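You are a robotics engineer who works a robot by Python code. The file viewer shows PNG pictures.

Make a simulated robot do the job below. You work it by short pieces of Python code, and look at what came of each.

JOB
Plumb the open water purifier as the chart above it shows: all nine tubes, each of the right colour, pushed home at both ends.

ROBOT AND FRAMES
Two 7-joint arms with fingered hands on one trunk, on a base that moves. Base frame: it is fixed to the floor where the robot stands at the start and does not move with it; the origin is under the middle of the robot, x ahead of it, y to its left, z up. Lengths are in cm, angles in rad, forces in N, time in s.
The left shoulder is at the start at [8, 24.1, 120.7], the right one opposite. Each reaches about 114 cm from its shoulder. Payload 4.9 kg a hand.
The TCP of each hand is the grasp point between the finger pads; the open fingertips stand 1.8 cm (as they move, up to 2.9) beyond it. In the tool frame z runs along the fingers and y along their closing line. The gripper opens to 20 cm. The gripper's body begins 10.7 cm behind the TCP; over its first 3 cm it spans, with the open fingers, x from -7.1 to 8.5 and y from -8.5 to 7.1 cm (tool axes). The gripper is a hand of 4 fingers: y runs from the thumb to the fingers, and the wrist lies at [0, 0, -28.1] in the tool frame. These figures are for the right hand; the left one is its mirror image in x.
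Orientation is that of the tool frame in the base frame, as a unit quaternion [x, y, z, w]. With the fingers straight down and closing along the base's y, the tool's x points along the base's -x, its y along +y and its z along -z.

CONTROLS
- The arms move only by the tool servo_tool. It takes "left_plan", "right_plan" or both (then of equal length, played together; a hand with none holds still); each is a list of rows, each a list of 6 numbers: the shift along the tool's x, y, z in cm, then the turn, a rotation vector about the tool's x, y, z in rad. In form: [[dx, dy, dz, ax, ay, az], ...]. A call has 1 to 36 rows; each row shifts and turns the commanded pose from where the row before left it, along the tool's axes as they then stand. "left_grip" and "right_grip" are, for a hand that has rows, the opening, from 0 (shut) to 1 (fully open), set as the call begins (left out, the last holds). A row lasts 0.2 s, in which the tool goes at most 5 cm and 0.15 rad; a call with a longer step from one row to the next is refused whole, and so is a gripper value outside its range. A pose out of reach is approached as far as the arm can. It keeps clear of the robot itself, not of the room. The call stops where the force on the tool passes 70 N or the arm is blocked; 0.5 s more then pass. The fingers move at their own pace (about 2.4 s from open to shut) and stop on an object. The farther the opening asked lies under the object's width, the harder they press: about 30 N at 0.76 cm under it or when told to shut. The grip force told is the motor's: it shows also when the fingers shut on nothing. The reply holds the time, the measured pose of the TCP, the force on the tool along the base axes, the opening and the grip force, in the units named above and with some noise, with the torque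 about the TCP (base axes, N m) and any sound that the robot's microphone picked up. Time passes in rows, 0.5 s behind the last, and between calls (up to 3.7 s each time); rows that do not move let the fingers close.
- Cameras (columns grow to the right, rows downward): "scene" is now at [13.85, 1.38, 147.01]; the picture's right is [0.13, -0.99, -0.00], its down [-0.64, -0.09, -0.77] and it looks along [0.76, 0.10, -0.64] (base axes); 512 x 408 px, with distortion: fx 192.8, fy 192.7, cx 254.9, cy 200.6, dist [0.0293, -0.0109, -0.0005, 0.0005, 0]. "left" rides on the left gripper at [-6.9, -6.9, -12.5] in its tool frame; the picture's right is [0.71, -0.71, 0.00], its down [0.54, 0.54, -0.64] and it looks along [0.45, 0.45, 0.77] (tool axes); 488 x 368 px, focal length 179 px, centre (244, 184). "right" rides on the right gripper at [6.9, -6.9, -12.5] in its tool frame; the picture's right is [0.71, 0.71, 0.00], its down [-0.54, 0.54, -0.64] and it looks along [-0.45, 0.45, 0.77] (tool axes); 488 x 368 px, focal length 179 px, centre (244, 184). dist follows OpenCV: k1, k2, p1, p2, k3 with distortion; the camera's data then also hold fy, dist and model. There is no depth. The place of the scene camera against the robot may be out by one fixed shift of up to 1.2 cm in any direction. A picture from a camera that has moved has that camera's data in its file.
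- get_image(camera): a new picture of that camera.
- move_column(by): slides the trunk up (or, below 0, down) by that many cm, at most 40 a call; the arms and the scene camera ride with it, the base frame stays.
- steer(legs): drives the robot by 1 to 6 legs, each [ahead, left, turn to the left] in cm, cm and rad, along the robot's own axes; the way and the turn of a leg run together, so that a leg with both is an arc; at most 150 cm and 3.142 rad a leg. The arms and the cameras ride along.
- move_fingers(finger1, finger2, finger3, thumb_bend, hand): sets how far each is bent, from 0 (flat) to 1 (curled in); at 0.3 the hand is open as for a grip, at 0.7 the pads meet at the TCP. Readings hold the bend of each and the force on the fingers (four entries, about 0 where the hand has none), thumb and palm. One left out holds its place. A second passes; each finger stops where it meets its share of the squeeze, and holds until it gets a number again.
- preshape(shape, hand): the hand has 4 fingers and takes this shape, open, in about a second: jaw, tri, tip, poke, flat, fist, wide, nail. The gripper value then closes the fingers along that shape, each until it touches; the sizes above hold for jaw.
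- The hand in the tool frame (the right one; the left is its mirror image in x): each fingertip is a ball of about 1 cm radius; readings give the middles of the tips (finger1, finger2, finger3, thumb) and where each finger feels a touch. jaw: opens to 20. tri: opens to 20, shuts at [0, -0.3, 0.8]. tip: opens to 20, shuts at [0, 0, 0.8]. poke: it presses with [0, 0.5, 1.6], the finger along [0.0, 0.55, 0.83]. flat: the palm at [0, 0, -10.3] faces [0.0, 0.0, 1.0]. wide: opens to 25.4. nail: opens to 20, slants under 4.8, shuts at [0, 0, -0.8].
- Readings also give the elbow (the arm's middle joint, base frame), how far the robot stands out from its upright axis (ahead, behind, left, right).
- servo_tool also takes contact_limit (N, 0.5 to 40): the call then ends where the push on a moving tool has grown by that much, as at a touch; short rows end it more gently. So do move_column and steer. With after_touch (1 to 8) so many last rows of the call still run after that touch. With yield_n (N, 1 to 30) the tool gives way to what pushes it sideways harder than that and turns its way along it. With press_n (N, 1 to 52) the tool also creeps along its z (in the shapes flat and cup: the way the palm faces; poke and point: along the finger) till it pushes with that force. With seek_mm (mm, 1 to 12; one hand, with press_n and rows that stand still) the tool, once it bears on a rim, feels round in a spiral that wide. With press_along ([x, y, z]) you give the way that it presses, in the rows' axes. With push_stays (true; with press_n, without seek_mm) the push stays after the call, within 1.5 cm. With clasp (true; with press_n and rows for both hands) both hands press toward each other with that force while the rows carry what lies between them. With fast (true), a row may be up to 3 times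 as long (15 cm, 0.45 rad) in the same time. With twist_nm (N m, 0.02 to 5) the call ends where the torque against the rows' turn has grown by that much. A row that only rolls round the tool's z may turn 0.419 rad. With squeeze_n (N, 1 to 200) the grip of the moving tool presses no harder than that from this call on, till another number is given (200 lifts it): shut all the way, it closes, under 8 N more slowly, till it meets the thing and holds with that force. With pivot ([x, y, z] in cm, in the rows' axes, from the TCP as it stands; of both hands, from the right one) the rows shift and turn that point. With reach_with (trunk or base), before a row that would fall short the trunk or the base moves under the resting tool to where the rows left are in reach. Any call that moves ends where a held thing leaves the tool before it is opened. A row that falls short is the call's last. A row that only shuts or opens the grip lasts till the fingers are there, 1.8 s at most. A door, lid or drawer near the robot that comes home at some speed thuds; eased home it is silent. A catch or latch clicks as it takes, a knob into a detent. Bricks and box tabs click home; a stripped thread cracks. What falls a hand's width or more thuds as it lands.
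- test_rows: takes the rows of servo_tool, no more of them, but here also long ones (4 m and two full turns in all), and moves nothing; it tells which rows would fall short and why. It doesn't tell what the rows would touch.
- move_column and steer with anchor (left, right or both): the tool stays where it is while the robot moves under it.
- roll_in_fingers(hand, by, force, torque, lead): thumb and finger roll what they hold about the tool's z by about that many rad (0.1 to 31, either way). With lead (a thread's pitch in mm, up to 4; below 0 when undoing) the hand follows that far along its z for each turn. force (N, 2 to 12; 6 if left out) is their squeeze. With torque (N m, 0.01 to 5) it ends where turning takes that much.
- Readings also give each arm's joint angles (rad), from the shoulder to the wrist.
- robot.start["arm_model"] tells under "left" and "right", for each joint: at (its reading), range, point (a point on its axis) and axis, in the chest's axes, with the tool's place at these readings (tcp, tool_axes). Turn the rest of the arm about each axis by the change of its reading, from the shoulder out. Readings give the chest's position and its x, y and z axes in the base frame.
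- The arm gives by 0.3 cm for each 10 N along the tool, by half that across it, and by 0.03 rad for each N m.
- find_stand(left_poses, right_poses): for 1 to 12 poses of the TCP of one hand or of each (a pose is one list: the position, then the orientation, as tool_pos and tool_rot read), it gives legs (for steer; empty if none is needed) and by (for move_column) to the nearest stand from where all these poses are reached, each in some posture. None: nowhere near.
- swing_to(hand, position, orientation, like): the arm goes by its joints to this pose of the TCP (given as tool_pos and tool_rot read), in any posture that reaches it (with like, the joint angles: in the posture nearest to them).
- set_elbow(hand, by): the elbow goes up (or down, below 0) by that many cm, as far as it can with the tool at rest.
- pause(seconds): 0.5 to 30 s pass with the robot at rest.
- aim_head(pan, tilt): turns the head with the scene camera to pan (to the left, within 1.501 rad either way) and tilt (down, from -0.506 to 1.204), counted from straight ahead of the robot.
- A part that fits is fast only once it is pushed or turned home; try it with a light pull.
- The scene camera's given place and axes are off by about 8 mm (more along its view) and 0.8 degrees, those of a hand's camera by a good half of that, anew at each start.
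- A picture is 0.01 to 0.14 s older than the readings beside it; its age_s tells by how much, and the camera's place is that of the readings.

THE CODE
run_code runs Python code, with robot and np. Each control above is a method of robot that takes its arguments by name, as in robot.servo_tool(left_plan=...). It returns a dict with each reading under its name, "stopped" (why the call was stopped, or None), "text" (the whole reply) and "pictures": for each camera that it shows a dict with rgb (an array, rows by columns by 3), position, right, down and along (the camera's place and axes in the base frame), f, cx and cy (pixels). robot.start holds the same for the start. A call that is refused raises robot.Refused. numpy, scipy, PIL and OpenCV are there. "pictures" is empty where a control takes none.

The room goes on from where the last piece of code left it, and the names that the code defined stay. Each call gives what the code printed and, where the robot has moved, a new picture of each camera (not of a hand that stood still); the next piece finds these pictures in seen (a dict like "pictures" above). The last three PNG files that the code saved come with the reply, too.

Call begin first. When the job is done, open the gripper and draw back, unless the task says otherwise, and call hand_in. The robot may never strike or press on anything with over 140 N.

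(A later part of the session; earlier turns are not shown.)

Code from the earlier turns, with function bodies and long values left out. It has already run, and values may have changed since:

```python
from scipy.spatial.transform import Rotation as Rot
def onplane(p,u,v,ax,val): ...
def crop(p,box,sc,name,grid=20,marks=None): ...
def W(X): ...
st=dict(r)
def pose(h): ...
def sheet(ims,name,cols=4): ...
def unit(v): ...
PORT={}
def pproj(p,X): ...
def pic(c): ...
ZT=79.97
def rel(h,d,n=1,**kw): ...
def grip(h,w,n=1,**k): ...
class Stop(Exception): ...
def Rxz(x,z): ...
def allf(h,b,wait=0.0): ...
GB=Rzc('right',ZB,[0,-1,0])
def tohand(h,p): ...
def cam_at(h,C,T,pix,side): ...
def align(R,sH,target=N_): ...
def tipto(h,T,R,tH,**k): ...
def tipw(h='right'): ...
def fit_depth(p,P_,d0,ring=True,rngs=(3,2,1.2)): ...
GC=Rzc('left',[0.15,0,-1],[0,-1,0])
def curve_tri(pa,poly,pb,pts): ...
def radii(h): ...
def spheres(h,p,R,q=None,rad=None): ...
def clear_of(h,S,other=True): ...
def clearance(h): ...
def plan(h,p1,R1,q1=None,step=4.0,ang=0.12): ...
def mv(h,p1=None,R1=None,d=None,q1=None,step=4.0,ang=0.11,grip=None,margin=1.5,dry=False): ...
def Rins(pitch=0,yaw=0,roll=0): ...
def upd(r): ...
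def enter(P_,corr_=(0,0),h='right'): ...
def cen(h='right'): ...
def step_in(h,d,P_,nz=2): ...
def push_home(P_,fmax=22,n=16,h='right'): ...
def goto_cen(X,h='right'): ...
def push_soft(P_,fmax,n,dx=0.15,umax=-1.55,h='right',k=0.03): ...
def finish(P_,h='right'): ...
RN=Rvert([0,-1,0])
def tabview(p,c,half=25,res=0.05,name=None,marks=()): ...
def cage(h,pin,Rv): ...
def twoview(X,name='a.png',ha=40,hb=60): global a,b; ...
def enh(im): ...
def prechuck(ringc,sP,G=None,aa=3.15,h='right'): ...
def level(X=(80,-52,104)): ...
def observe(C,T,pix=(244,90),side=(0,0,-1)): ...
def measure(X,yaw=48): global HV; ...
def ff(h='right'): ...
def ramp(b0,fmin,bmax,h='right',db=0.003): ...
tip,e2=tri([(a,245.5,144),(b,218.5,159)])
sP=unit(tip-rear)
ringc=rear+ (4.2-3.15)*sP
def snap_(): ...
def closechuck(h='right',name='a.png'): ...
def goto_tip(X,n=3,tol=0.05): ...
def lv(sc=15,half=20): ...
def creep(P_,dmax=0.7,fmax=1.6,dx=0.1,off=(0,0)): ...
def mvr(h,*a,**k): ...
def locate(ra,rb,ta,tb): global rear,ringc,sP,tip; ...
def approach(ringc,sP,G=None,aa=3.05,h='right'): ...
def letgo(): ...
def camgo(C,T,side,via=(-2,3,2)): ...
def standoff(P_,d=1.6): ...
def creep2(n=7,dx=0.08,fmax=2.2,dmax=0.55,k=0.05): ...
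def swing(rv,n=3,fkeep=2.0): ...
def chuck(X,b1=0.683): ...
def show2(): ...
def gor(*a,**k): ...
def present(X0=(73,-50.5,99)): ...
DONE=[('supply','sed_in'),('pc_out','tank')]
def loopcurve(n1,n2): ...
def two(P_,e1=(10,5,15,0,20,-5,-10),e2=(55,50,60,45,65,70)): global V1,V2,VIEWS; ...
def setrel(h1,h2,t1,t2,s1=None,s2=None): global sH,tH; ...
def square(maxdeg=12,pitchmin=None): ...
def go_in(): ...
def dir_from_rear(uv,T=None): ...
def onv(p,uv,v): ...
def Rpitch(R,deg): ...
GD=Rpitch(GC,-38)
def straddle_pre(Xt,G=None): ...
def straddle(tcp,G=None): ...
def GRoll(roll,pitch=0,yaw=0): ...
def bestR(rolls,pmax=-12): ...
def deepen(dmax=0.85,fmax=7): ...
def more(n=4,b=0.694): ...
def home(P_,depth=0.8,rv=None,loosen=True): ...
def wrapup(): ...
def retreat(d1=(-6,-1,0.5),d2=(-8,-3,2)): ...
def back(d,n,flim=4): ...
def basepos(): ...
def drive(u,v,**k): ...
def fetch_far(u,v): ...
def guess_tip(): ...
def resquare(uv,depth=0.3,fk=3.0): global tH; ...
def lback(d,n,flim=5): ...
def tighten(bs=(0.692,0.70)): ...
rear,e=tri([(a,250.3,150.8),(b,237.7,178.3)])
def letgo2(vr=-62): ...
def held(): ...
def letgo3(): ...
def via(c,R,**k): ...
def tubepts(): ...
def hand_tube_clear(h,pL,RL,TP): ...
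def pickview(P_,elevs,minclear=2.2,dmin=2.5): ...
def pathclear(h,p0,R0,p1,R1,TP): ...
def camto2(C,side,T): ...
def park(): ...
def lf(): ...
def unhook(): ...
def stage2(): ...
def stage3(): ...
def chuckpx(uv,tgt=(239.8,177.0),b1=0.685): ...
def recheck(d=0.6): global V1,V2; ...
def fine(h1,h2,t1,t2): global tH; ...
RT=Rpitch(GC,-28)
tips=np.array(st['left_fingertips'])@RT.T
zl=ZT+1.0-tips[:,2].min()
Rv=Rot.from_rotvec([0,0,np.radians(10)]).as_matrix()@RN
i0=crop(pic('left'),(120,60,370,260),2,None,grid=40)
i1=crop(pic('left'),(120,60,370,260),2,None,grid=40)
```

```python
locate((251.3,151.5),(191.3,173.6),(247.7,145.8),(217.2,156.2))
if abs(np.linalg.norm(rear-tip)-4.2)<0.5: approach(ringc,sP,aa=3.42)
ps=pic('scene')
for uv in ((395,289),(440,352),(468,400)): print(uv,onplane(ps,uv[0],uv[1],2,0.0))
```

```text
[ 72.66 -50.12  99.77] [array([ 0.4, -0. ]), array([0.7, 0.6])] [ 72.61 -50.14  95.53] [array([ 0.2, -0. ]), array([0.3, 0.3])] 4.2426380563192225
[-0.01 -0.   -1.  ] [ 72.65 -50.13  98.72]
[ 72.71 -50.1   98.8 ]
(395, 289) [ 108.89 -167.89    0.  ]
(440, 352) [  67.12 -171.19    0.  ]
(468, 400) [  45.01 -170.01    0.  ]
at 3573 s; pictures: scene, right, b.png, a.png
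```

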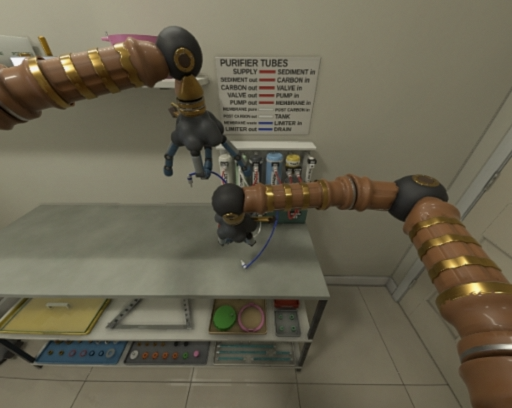

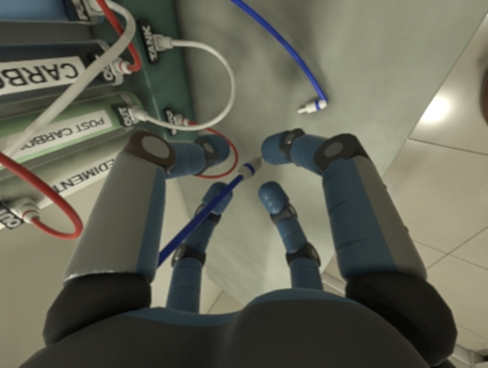

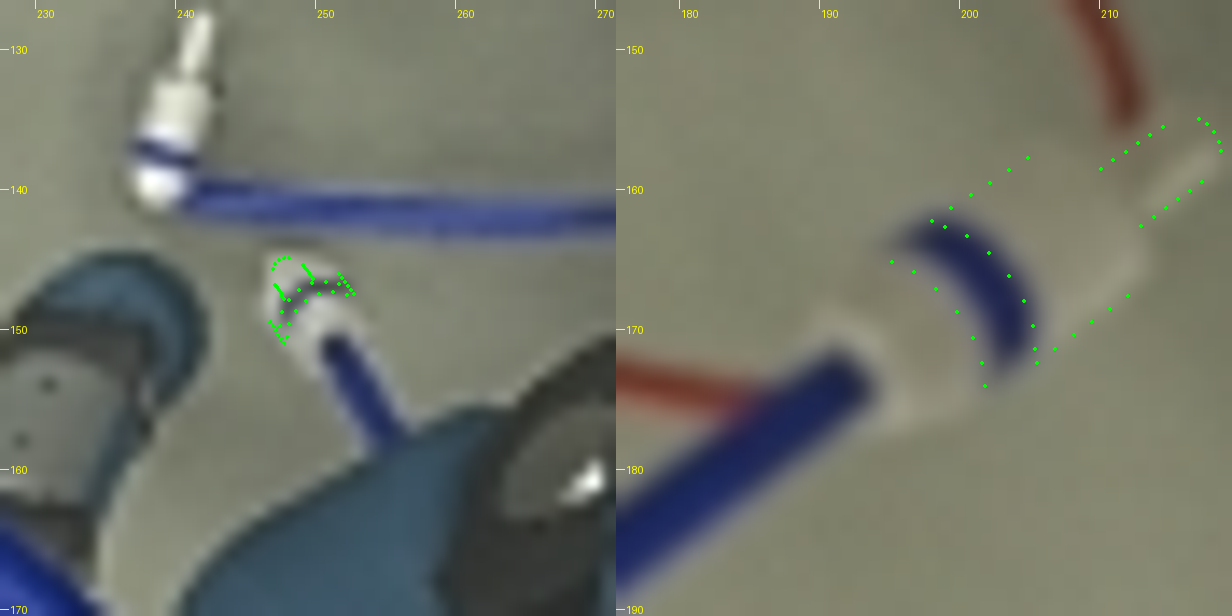

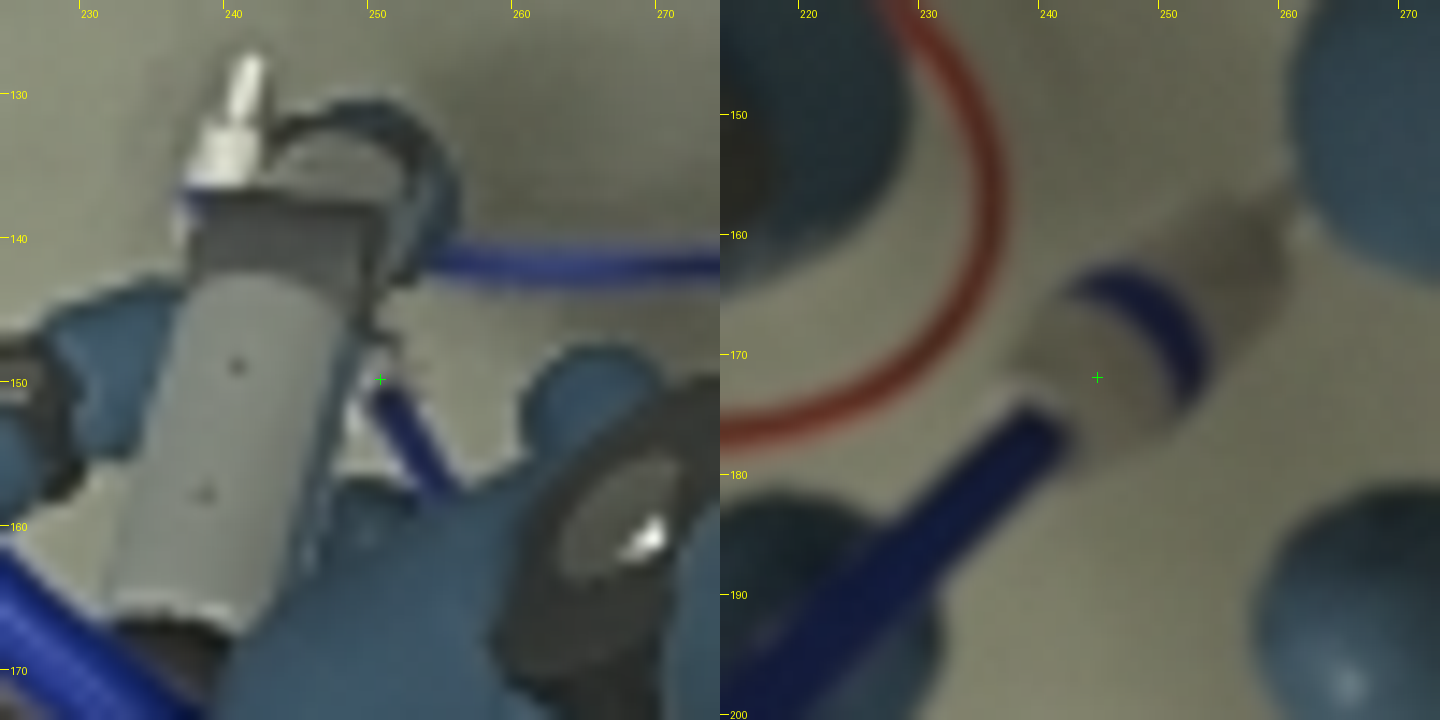

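```python
chuckpx((239.7,177.0))
if ff().min()>1.3:
    letgo3()
    via((71,-54,108),GB); via((72,-56,120),GB)
    mvr('left',[68,-24,122],RN,step=3)
    r=upd(robot.steer(legs=[[0.0,-11.0,0.0],[2.0,0.0,-0.16]])); print(r['stopped'],basepos(),cen(),pose('left')[0],ff(),st['stands out'])
```

```text
shift [ 0.01 -0.    0.01]
[3.9 2.8 4.6 3.6] [1.55 1.48 1.56 1.45] [[0.86, 0.01, 1.08], [-0.06, 0.71, 0.96], [-0.7, -0.03, 0.74], [0.02, -0.77, 0.77]]
[3.9 2.8 4.6 3.7] [1.55 1.48 1.56 1.45] [[0.81, -0.02, 1.04], [0.01, 0.66, 0.97], [-0.68, -0.04, 0.76], [0.03, -0.7, 0.77]]
[ 72.71 -50.1   98.8 ]
right 23.4 [3.8 2.9 4.5 3.5]
left 21.0 [3.8 2.7 4.5 3.5]
right 23.4 [3.7 2.9 4.6 3.6]
left 21.4 [3.9 2.8 4.5 3.6]
right 23.5 [3.9 2.8 4.4 3.7]
left 20.8 [3.9 3.  4.5 3.7]
right 21.2 [3.8 2.8 4.4 3.6]
left 20.9 [3.9 3.  4.3 3.6]
[0.68, 0.68, 0.68, 0.67] [[1.57, -0.12, 0.84], [0.0, 1.48, 0.88], [-1.56, 0.02, 0.73], [-0.02, -1.45, 0.8]] [4.0, 2.9, 4.3, 0.1, 3.6, 0.0] 0.6 {'right_touch': [[0.77, 0.06, 1.03], [0.02, 0.67, 1.03], [-0.68, 0.05, 0.81], [0.03, -0.67, 0.8]]}
[ 70.92 -54.22 107.87] [ 0.03 -0.33 -0.12] [3.9 2.9 4.2 3.6] [1.57 1.48 1.56 1.45]
[ 72.2  -55.77 119.8 ] [ 0.21  0.28 -0.27] [3.8 2.9 4.2 3.6] [1.57 1.48 1.56 1.45]
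None [  7.1  -66.74  -0.16] [ 73.26 -77.3  119.74] [ 74.13 -45.11 122.09] [4.1 2.9 4.2 3.7] [72.3, 30.0, 65.9, 48.3]
at 3614 s; pictures: scene, right, left, a.png, b.png
```

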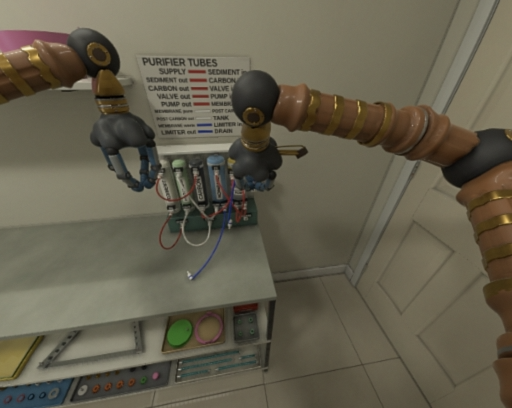

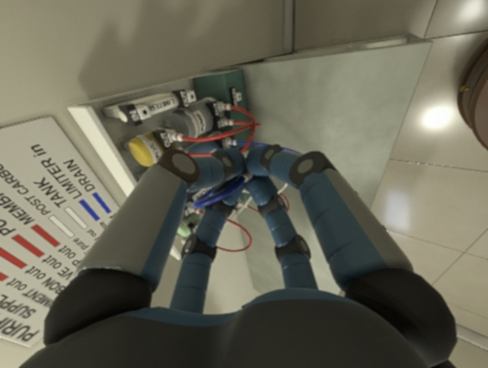

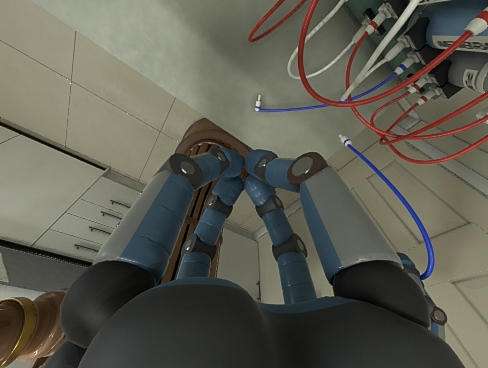

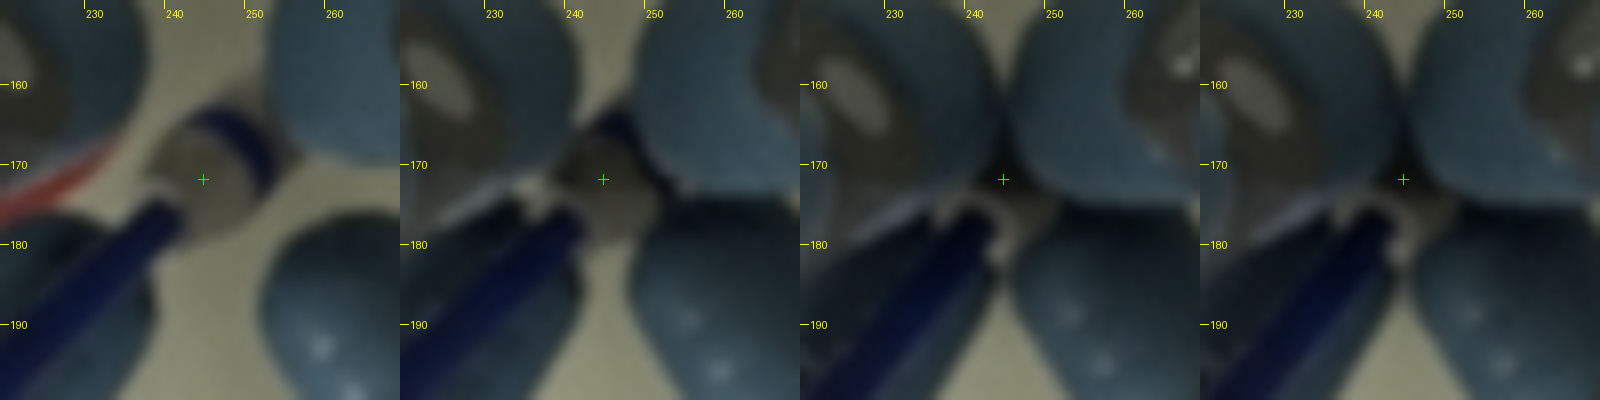

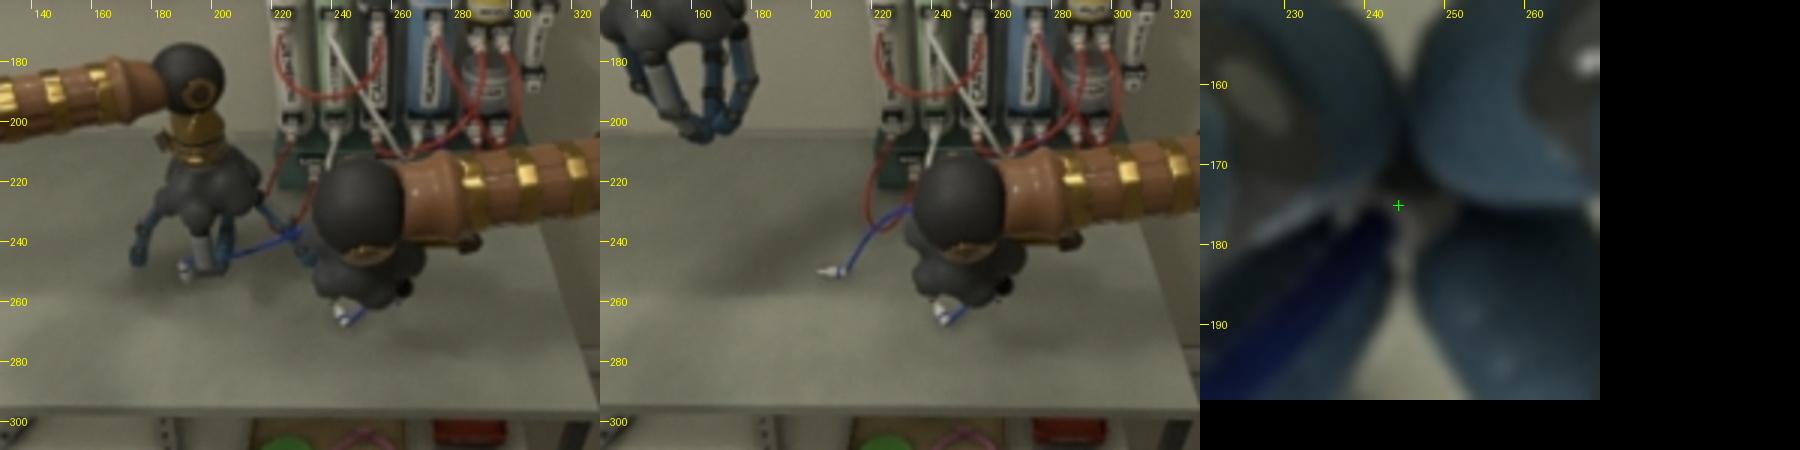

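```python
P_=np.array(PORT['l_out']); tH=np.array([1.15,0.9,4.25]); sH=unit(tH-np.array([0,0,.85])); GA_=bestR([-25])[0]
ims=[via((76,-80,119),GRoll(30,25,0))]
ims.append(via((82,-81,116),GRoll(-20,15,16)))
ims.append(via((83,-81.5,106),GRoll(-25,13,20)))
ims.append(via(P_+[-2.0,0,0]-GA_@(tH-np.array([0,0,.85])),GA_,margin=0.3)); print(tipw()-P_,st['right_joint angles'])
sheet(ims,'b.png',4)
EXTRA=[np.linspace([88,-79,101],[82,-79,90],8),np.linspace([82,-79,90],[76,-79,81],6),np.array([[88,-76,106],[85,-76.5,103],[83.5,-76.5,99],[84,-76,95]])]
c1=pickview(P_,(55,60,50,65,45,40)); c2=pickview(P_,(100,95,105,90,110))
```

```text
-25 12.8 [ 0.92  0.33 -0.22] [1. 0. 0.]
[ 75.91 -79.96 119.08] [0.15 0.11 0.19] [4.  2.9 4.3 3.5] [1.57 1.48 1.56 1.45]
[ 82.21 -81.   116.09] [-0.01 -0.17 -0.51] [3.8 2.8 4.4 3.5] [1.57 1.48 1.56 1.45]
[ 82.9  -81.64 105.84] [-0.13 -0.09  0.21] [3.7 2.7 4.3 3.5] [1.57 1.48 1.56 1.45]
[ 92.21 -80.35 102.78] [0.1  0.43 0.14] [3.7 2.8 4.2 3.5] [1.57 1.48 1.56 1.45]
[-1.87  0.19  0.16] [0.703, 1.637, -1.89, 1.958, -0.091, -0.737, -2.552]
view (65, 24, 29, 0, np.float64(2.3)) [ 91.38 -81.16 117.55]
view (100, 24, 26, 0, np.float64(7.0)) [ 92.55 -89.12 111.78]
at 3632 s; pictures: scene, right, b.png
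```

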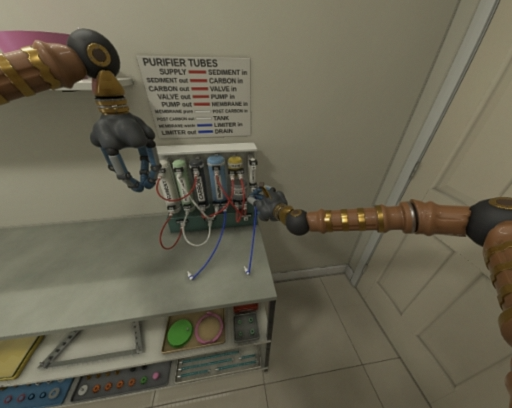

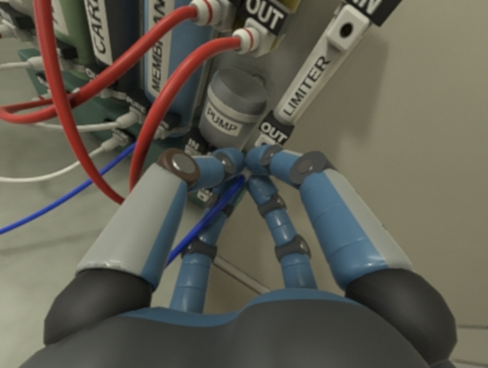

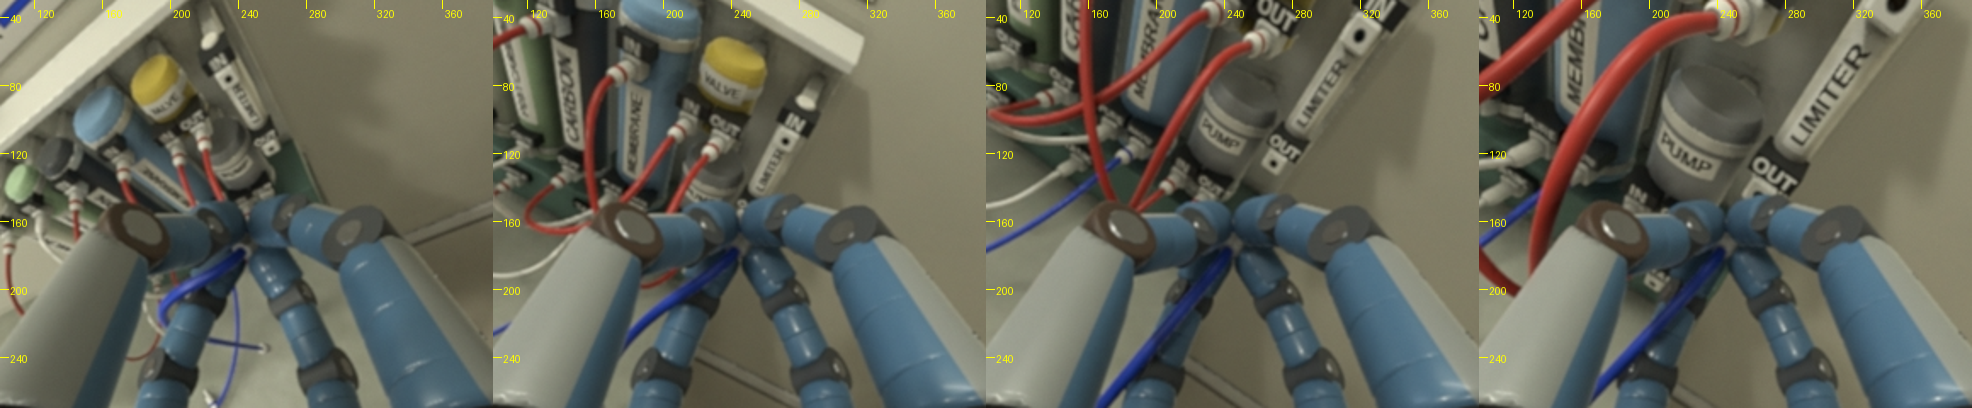

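```python
V1=camto2(*c1,P_+[-1,0,0]); V2=camto2(*c2,P_+[-1,0,0]); VIEWS=(c1,c2); show2()
```

```text
[0.68, 0.68, 0.68, 0.67] [[1.57, -0.12, 0.84], [0.0, 1.48, 0.88], [-1.56, 0.02, 0.73], [-0.02, -1.45, 0.8]] [3.7, 2.8, 4.1, 0.0, 3.6, 0.0] 0.54 {'right_touch': [[0.74, -0.04, 1.11], [-0.06, 0.62, 1.0], [-0.78, 0.04, 0.82], [-0.06, -0.72, 0.86]]}
at 3640 s; pictures: scene, left, a.png
```

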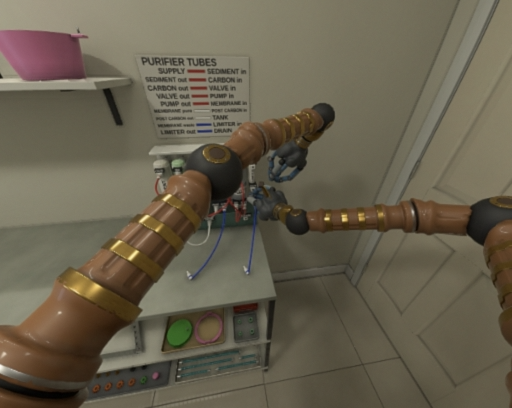

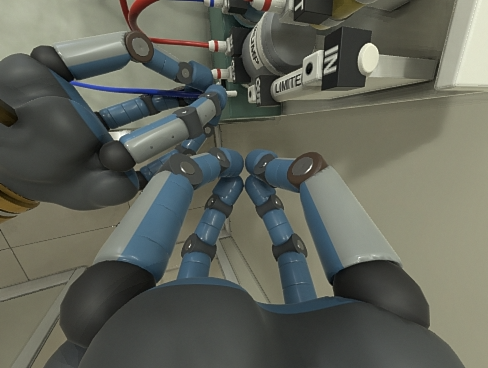

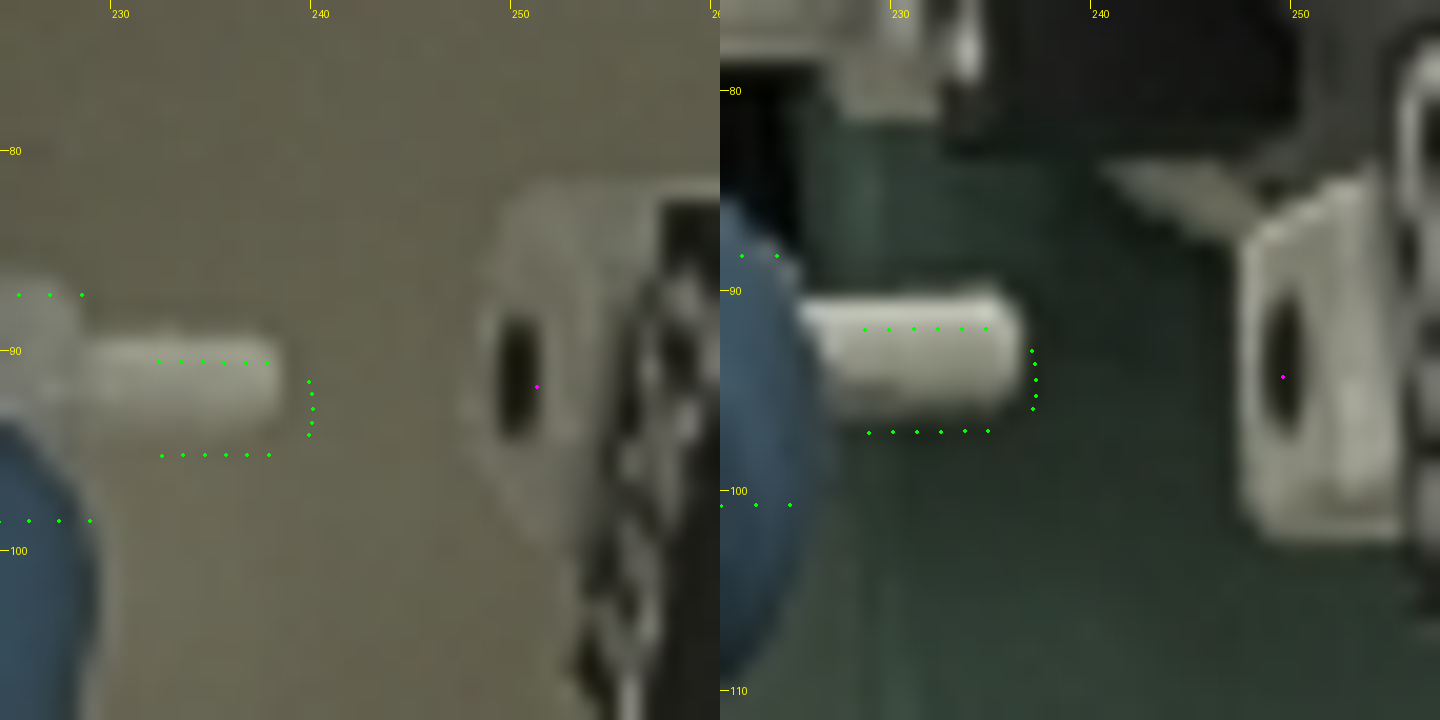

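```python
setrel((250.4,91.5),(249.65,93.8),(237.9,91.6),(235.75,92.95),(228.0,91.9),(225.3,93.3))
square(); recheck(0.5)
```

```text
hole [-0.09  0.05  0.02] [array([0.5, 0.1]), array([-0.6,  0.1])] tip-hole [-2.01  0.08  0.19] [array([0.5, 0.1]), array([-0.6,  0.1])] model [-1.92 -0.04  0.23]
dir [ 1.    0.03 -0.  ] [array([0.8, 0.1]), array([-0.8,  0.1])] by centre [ 1.    0.03 -0.01]
[1.05 0.78 4.21] [0.3  0.22 0.93] [ 1.    0.03 -0.01]
tip [-0.56  0.08 -0.03]
Traceback (most recent call last):
  File "code348", line 2, in <module>
    square(); recheck(0.5)
              ~~~~~~~^^^^^
  File "code305", line 7, in recheck
    if ds[1]<ds[0]: V2=pic('left'); V1=camto2(*VIEWS[0],P_+[-1,0,0])
                                       ~~~~~~^^^^^^^^^^^^^^^^^^^^^^^
  File "code269", line 41, in camto2
    mv('left',pL,RL,step=2.5)
    ~~^^^^^^^^^^^^^^^^^^^^^^^
  File "code86", line 54, in mv
    if bad or short: raise Stop(f'{h} plan refused: {bad} {short} q={q}')
                     ^^^^^^^^^^^^^^^^^^^^^^^^^^^^^^^^^^^^^^^^^^^^^^^^^^^^
Stop: left plan refused: {'hand': np.float64(1.2)} None q=[ 0.33  1.8  -1.36  1.31 -1.67  1.5   2.07]
at 3642 s; pictures: scene, right
```

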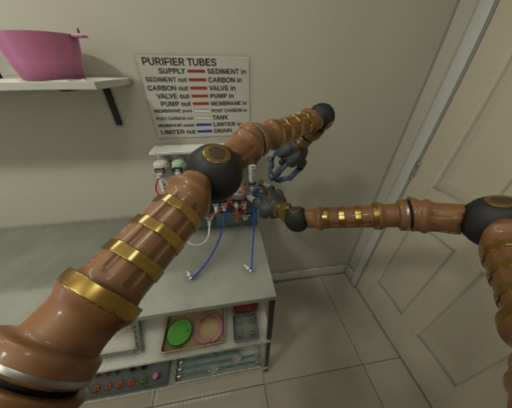

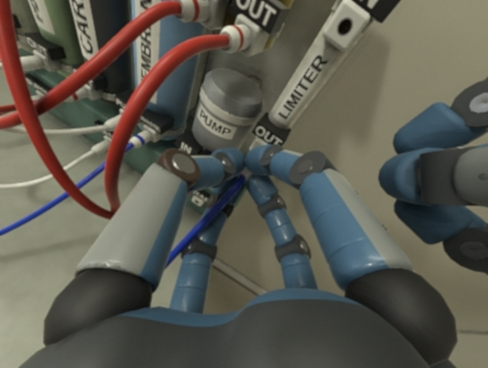

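```python
def camto3(C,side,T):
    try: return camto2(C,side,T)
    except Stop as e:
        if 'refused' not in str(e): raise
        pL,RL=cam_at('left',C,T,(244,90),side); p,R=pose('left')
        Rm=Rot.from_rotvec(Rot.from_matrix(RL@R.T).as_rotvec()/2).as_matrix()@R
        mv('left',(p+pL)/2+np.array([-1,0,6]),Rm,step=2); return camto2(C,side,T)
V1=camto3(*VIEWS[0],P_+[-1,0,0]); show2()
```

```text
[0.68, 0.68, 0.68, 0.67] [[1.57, -0.12, 0.84], [0.0, 1.48, 0.88], [-1.56, 0.02, 0.73], [-0.02, -1.45, 0.8]] [3.7, 2.7, 4.1, 0.0, 3.6, 0.1] 0.53 {'right_touch': [[0.74, 0.02, 1.12], [-0.02, 0.65, 0.95], [-0.71, 0.02, 0.85], [-0.02, -0.65, 0.85]]}
at 3646 s; pictures: scene, left, a.png
```

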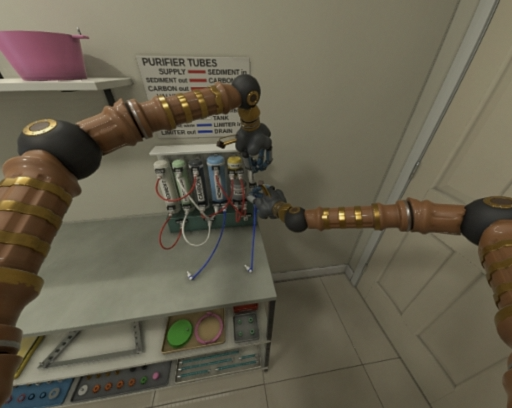

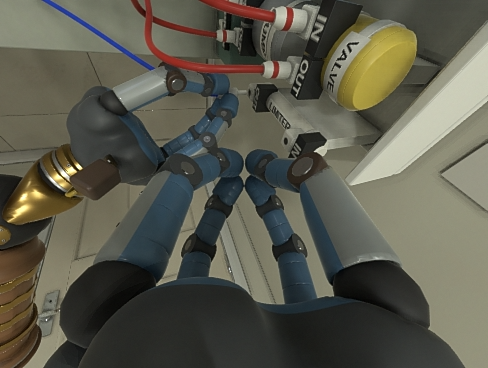

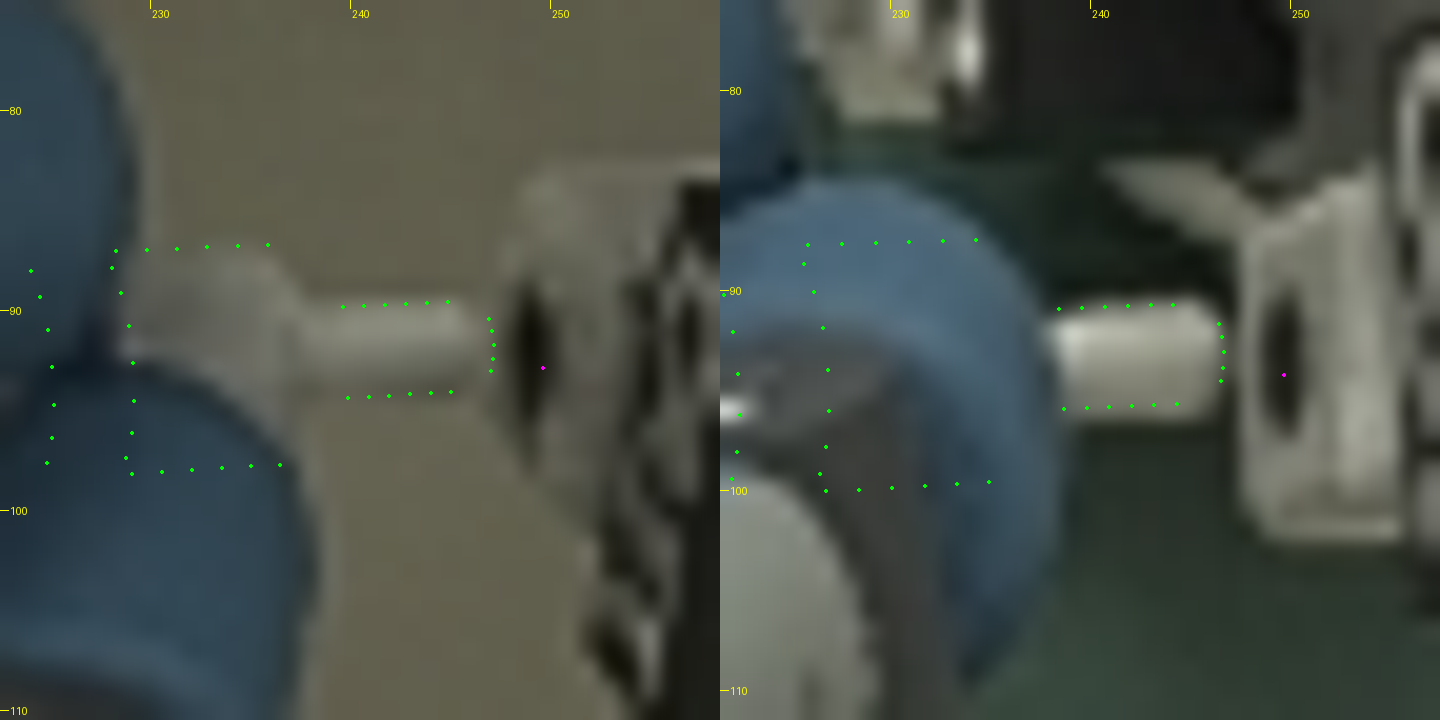

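```python
import inspect
fine((249.1,92.5),(249.6,93.8),(246.1,91.9),(245.9,93.5))
```

```text
tip-hole [-0.47  0.05 -0.08]
[-0.21 -0.09 -0.14] [ 0.01 -0.06 -0.37] [3.7 2.8 4.1 3.4]
[-0.03 -0.09  0.  ] [ 0.3  -0.02 -0.49] [3.7 2.8 4.1 3.5]
[-0.03 -0.09  0.  ] [-0.34  0.3  -0.37] [3.7 2.8 4.1 3.5]
[-0.1  -0.07 -0.13] [-0.27 -0.04 -0.23] [3.6 2.7 4.1 3.5]
[ 0.08 -0.01 -0.1 ] [-0.22 -0.34 -0.41] [3.6 2.9 4.2 3.5]
[ 0.18 -0.19 -0.04] [-0.28  0.24 -0.16] [3.6 2.9 4.1 3.5]
[ 0.21 -0.07 -0.04] [-0.68 -0.02 -0.46] [3.5 2.9 4.3 3.6]
[ 0.26 -0.04 -0.05] [-1.06  0.04 -0.32] [3.6 3.  4.5 3.8]
[ 0.31 -0.04 -0.05] [-2.29 -0.27 -0.46] [3.8 3.1 4.8 3.9]
at 3658 s; pictures: scene, right, a.png
```

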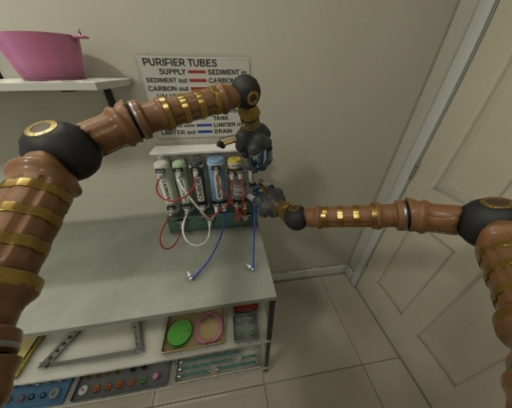

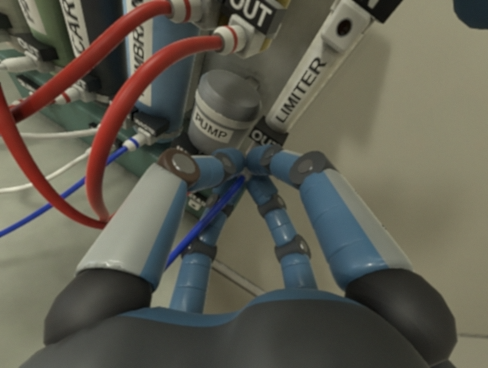

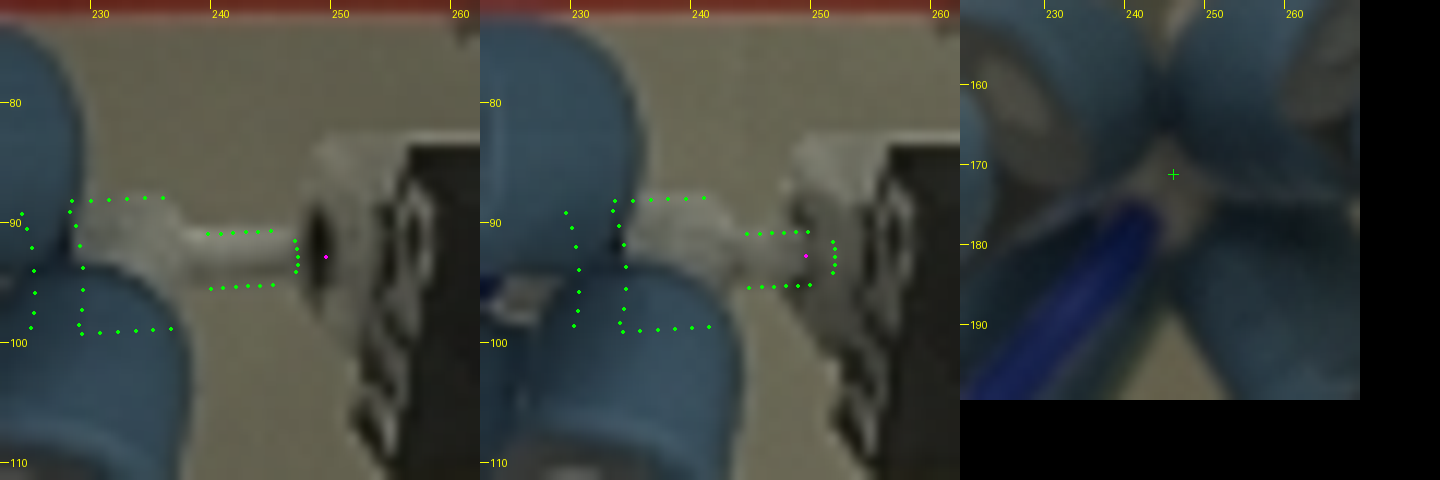

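```python
stage2()
```

```text
[ 0.51 -0.18 -0.18] [-3.55  0.05 -0.09] [4.  3.2 5.1 4.3]
0.692 [4.1 5.4 4.  8.4] [1.48 1.59 1.35 1.18] [-0.71  1.18  0.27] [ 0.46  0.03 -0.16]
0.7 [ 9.7 12.7  7.7 15.8] [1.42 1.58 1.41 1.04] [-6.22  0.75  2.26] [ 0.3   0.06 -0.03]
[ 0.32  0.07 -0.03] [-8.28  0.35  2.69] [ 9.9 13.3  7.9 16. ]
[ 0.33  0.04 -0.04] [-11.37   0.54   2.44] [10.3 13.2  8.4 17.2]
[] [-3.23 -0.    0.1 ]
at 3664 s; pictures: scene, a.png
```

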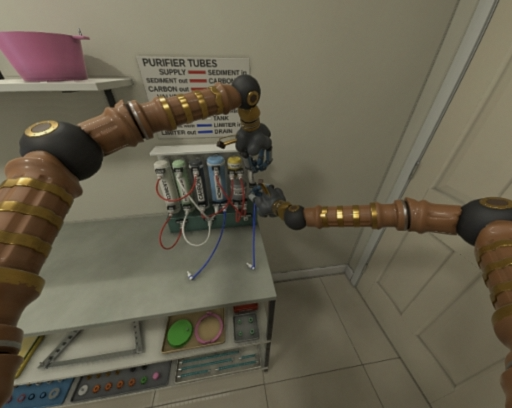

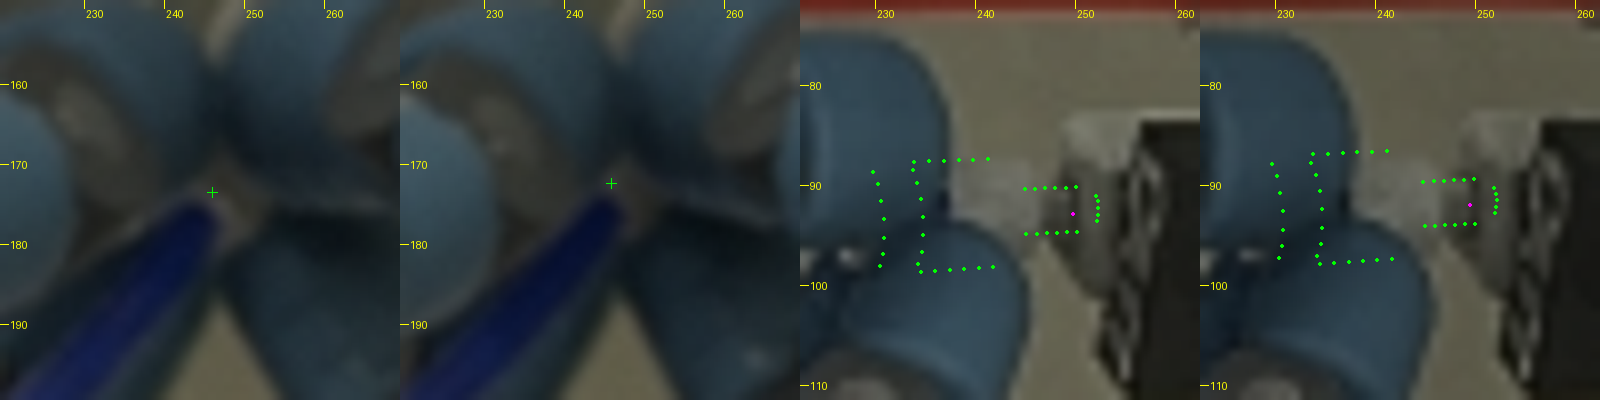

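```python
stage3()
```

```text
[-3.21  0.01  0.13] [-12.65   0.03   1.18] [9.9, 13.8, 9.0, 17.1]
[-3.12 -0.06  0.16] [-15.34   0.43   0.46] [9.9, 14.1, 9.6, 17.6]
[-2.68 -0.06 -0.  ] [-11.07  -0.73  -0.04] [9.1, 11.7, 10.1, 11.8]
heard snap
[-2.42 -0.03  0.19] [-7.73  1.69  1.05] [12.5, 6.9, 11.4, 12.4]
['snap']
[-2.33  0.1   0.24] [-9.12  1.23  0.32] [9.0, 5.7, 9.6, 15.4]
[-2.31  0.09  0.25] [-9.5   2.42  0.59] [9.3, 5.7, 10.1, 15.6]
[-2.3   0.1   0.26] [-12.17   2.39   0.06] [9.6, 5.9, 10.5, 16.3]
[-2.31  0.08  0.26] [-8.25  3.1   0.33] [9.0, 5.6, 10.0, 15.5]
[-2.35  0.08  0.24] [-0.96  3.13 -0.06] [8.2, 4.9, 8.6, 13.6]
[-2.39  0.07  0.24] [ 2.12  3.33 -0.05] [8.1, 4.7, 8.0, 12.5]
[-2.47 -0.03  0.19] [4.86 3.47 0.04] [7.9, 4.5, 7.5, 11.4]
pull 4.860111961174756 moved -0.1742191124839536
held True
fit (np.float64(21.551885737929233), np.float64(1.3500000000000005))
True
at 3678 s; pictures: scene, right, a.png, b.png
```

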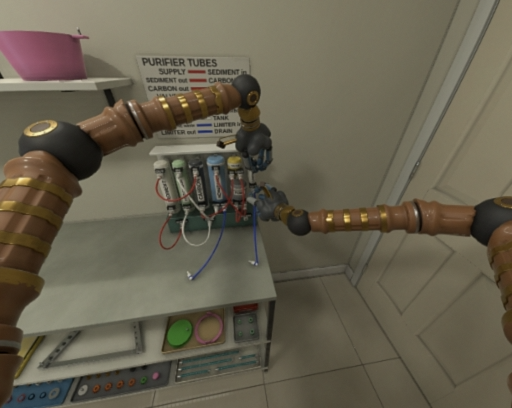

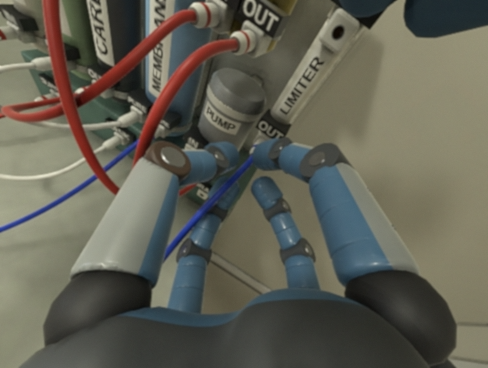

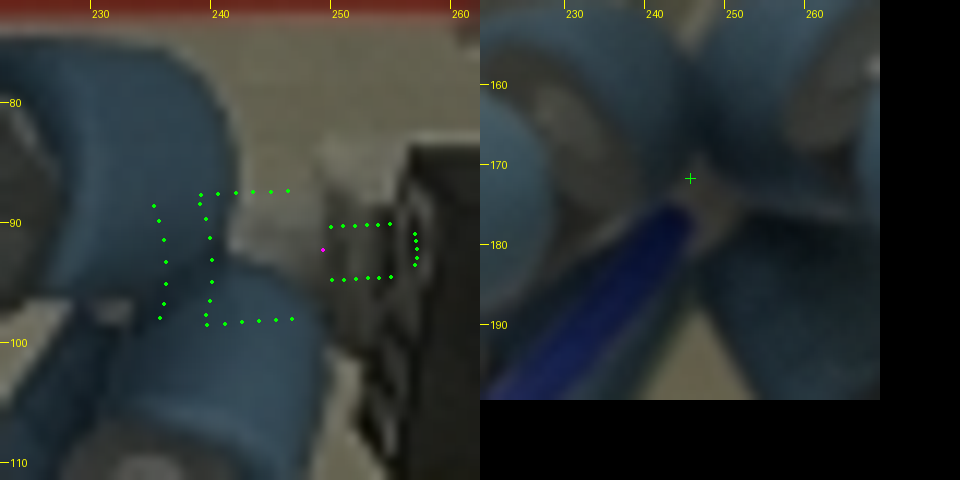

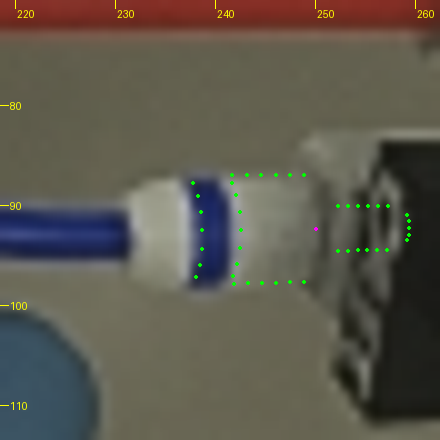

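```python
lback([-4,3,6],2)
grip('right',4.5,3); back([-5,-3,0.5],5); back([-6,-4,1],4)
print(pose('right')[0],pose('left')[0])
print(GB,GC,GD,RN)
```

```text
[ 89.4  -79.58 120.62] [-0.2   0.01  0.09]
[ 87.3  -78.11 123.43] [-0.14  0.44  0.11]
[ 79.66 -87.9  104.93] [ 87.3  -78.16 123.43]
[[-0.59 -0.59  0.54]
 [-0.71  0.71  0.  ]
 [-0.39 -0.39 -0.84]] [[-0.7   0.7   0.15]
 [ 0.71  0.71  0.  ]
 [-0.1   0.1  -0.99]] [[-0.49  0.49  0.73]
 [ 0.71  0.71  0.  ]
 [-0.51  0.51 -0.69]] [[ 0. -1.  0.]
 [-1. -0.  0.]
 [ 0. -0. -1.]]
at 3693 s; pictures: scene, right, left
```

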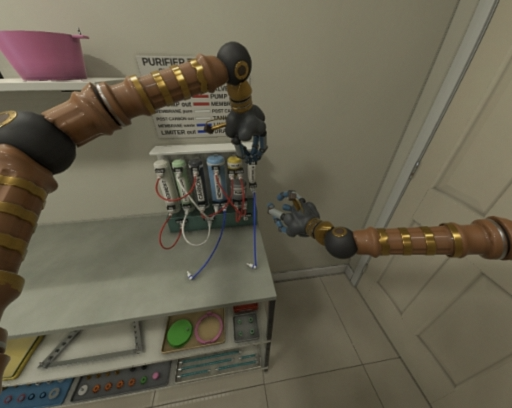

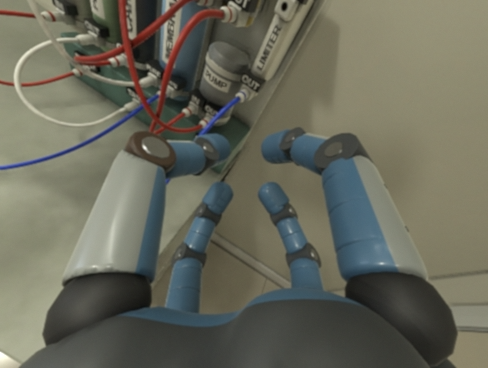

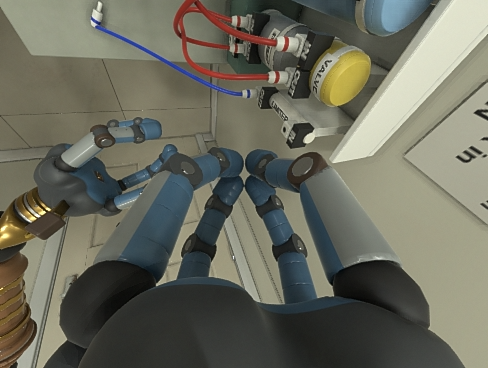

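```python
EXTRA=[]
mvr('right',[74,-92,102],GB); mvr('right',[70,-94,99],GB)
mvr('left',[78,-74,122],RN,step=2)
upd(robot.pause(seconds=1.0))
pl=pic('left'); pr=pic('right')
c=pproj(pl,np.array([84,-80,92.])).astype(int); d=pproj(pr,np.array([84,-80,92.])).astype(int); print(c,d)
sheet([crop(pl,(c[0]-100,max(0,c[1]-80),c[0]+100,max(0,c[1]-80)+160),4,None,grid=20),crop(pr,(d[0]-100,max(0,d[1]-80),d[0]+100,max(0,d[1]-80)+160),4,None,grid=20)],'a.png',2)
```

```text
[282  92] [205 190]
at 3703 s; pictures: scene, right, left, a.png
```

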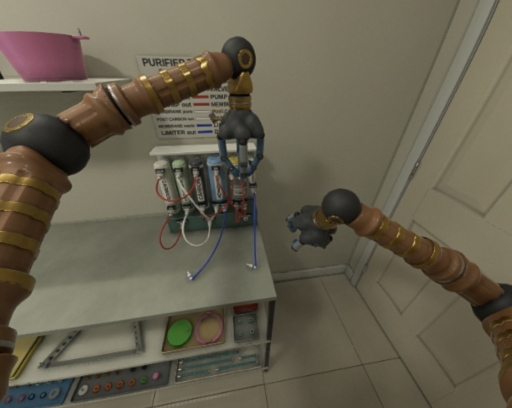

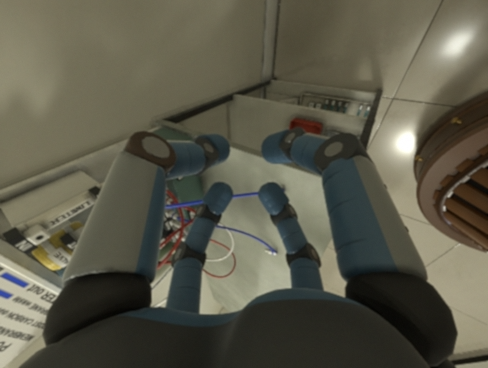

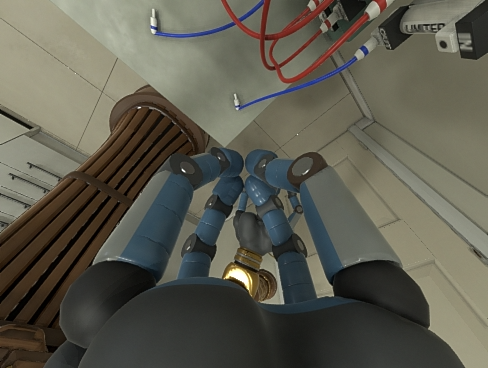

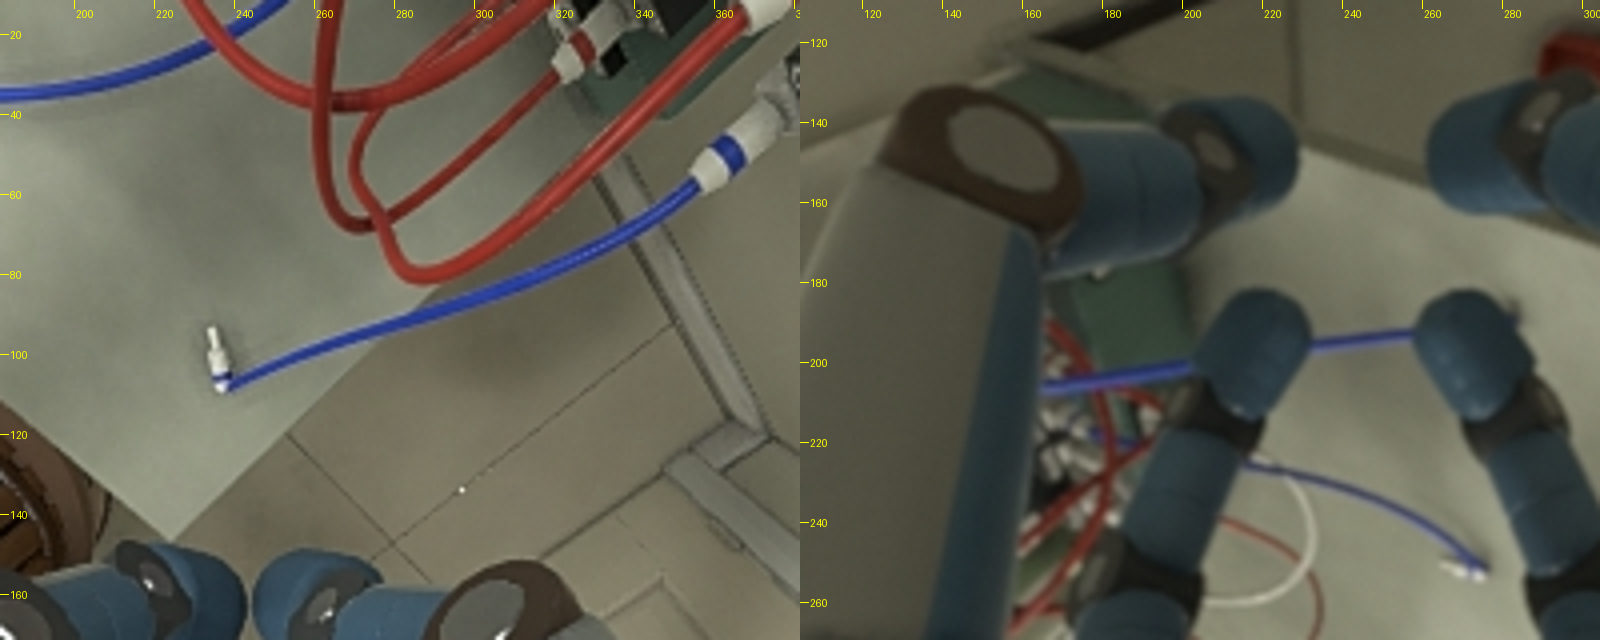

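```python
poly=[(355,57),(348,63),(340,68),(320,77.5),(300,85),(280,91.5),(260,98.5),(238,108)]
print(curve_tri(pl,poly,pr,[(166,206),(180,204),(200,201.3),(235,195.8),(255,193)]))
print(pl['position'],pr['position'])
ps=pic('scene')
sheet([crop(ps,(200,150,290,290),6,None,grid=10)],'a.png',1)
print(DONE)
for n in ('c_out','v_in','v_out','p_in','p_out','m_in','drain'): print(n,PORT[n])
```

```text
[[ 87.78 -79.47  98.72]
 [ 86.14 -79.24  96.84]
 [ 83.71 -78.85  94.02]
 [ 79.3  -78.32  88.59]
 [ 76.34 -78.06  85.4 ]]
[ 85.21 -66.83 134.94] [  63.33 -104.1   109.5 ]
[('supply', 'sed_in'), ('pc_out', 'tank'), ('v_in', 'c_out'), ('pc_in', 'm_pure'), ('v_out', 'p_in'), ('m_in', 'p_out'), ('sed_out', 'c_in')]
c_out [ 97.8  -56.33  94.04]
v_in [ 97.76 -71.15 110.24]
v_out [ 97.75 -74.75 110.24]
p_in [ 97.78 -72.34  94.03]
p_out [ 97.79 -76.14  94.04]
m_in [ 97.78 -64.74 112.56]
drain [ 97.79 -76.73  85.85]
at 3703 s; pictures: a.png
```

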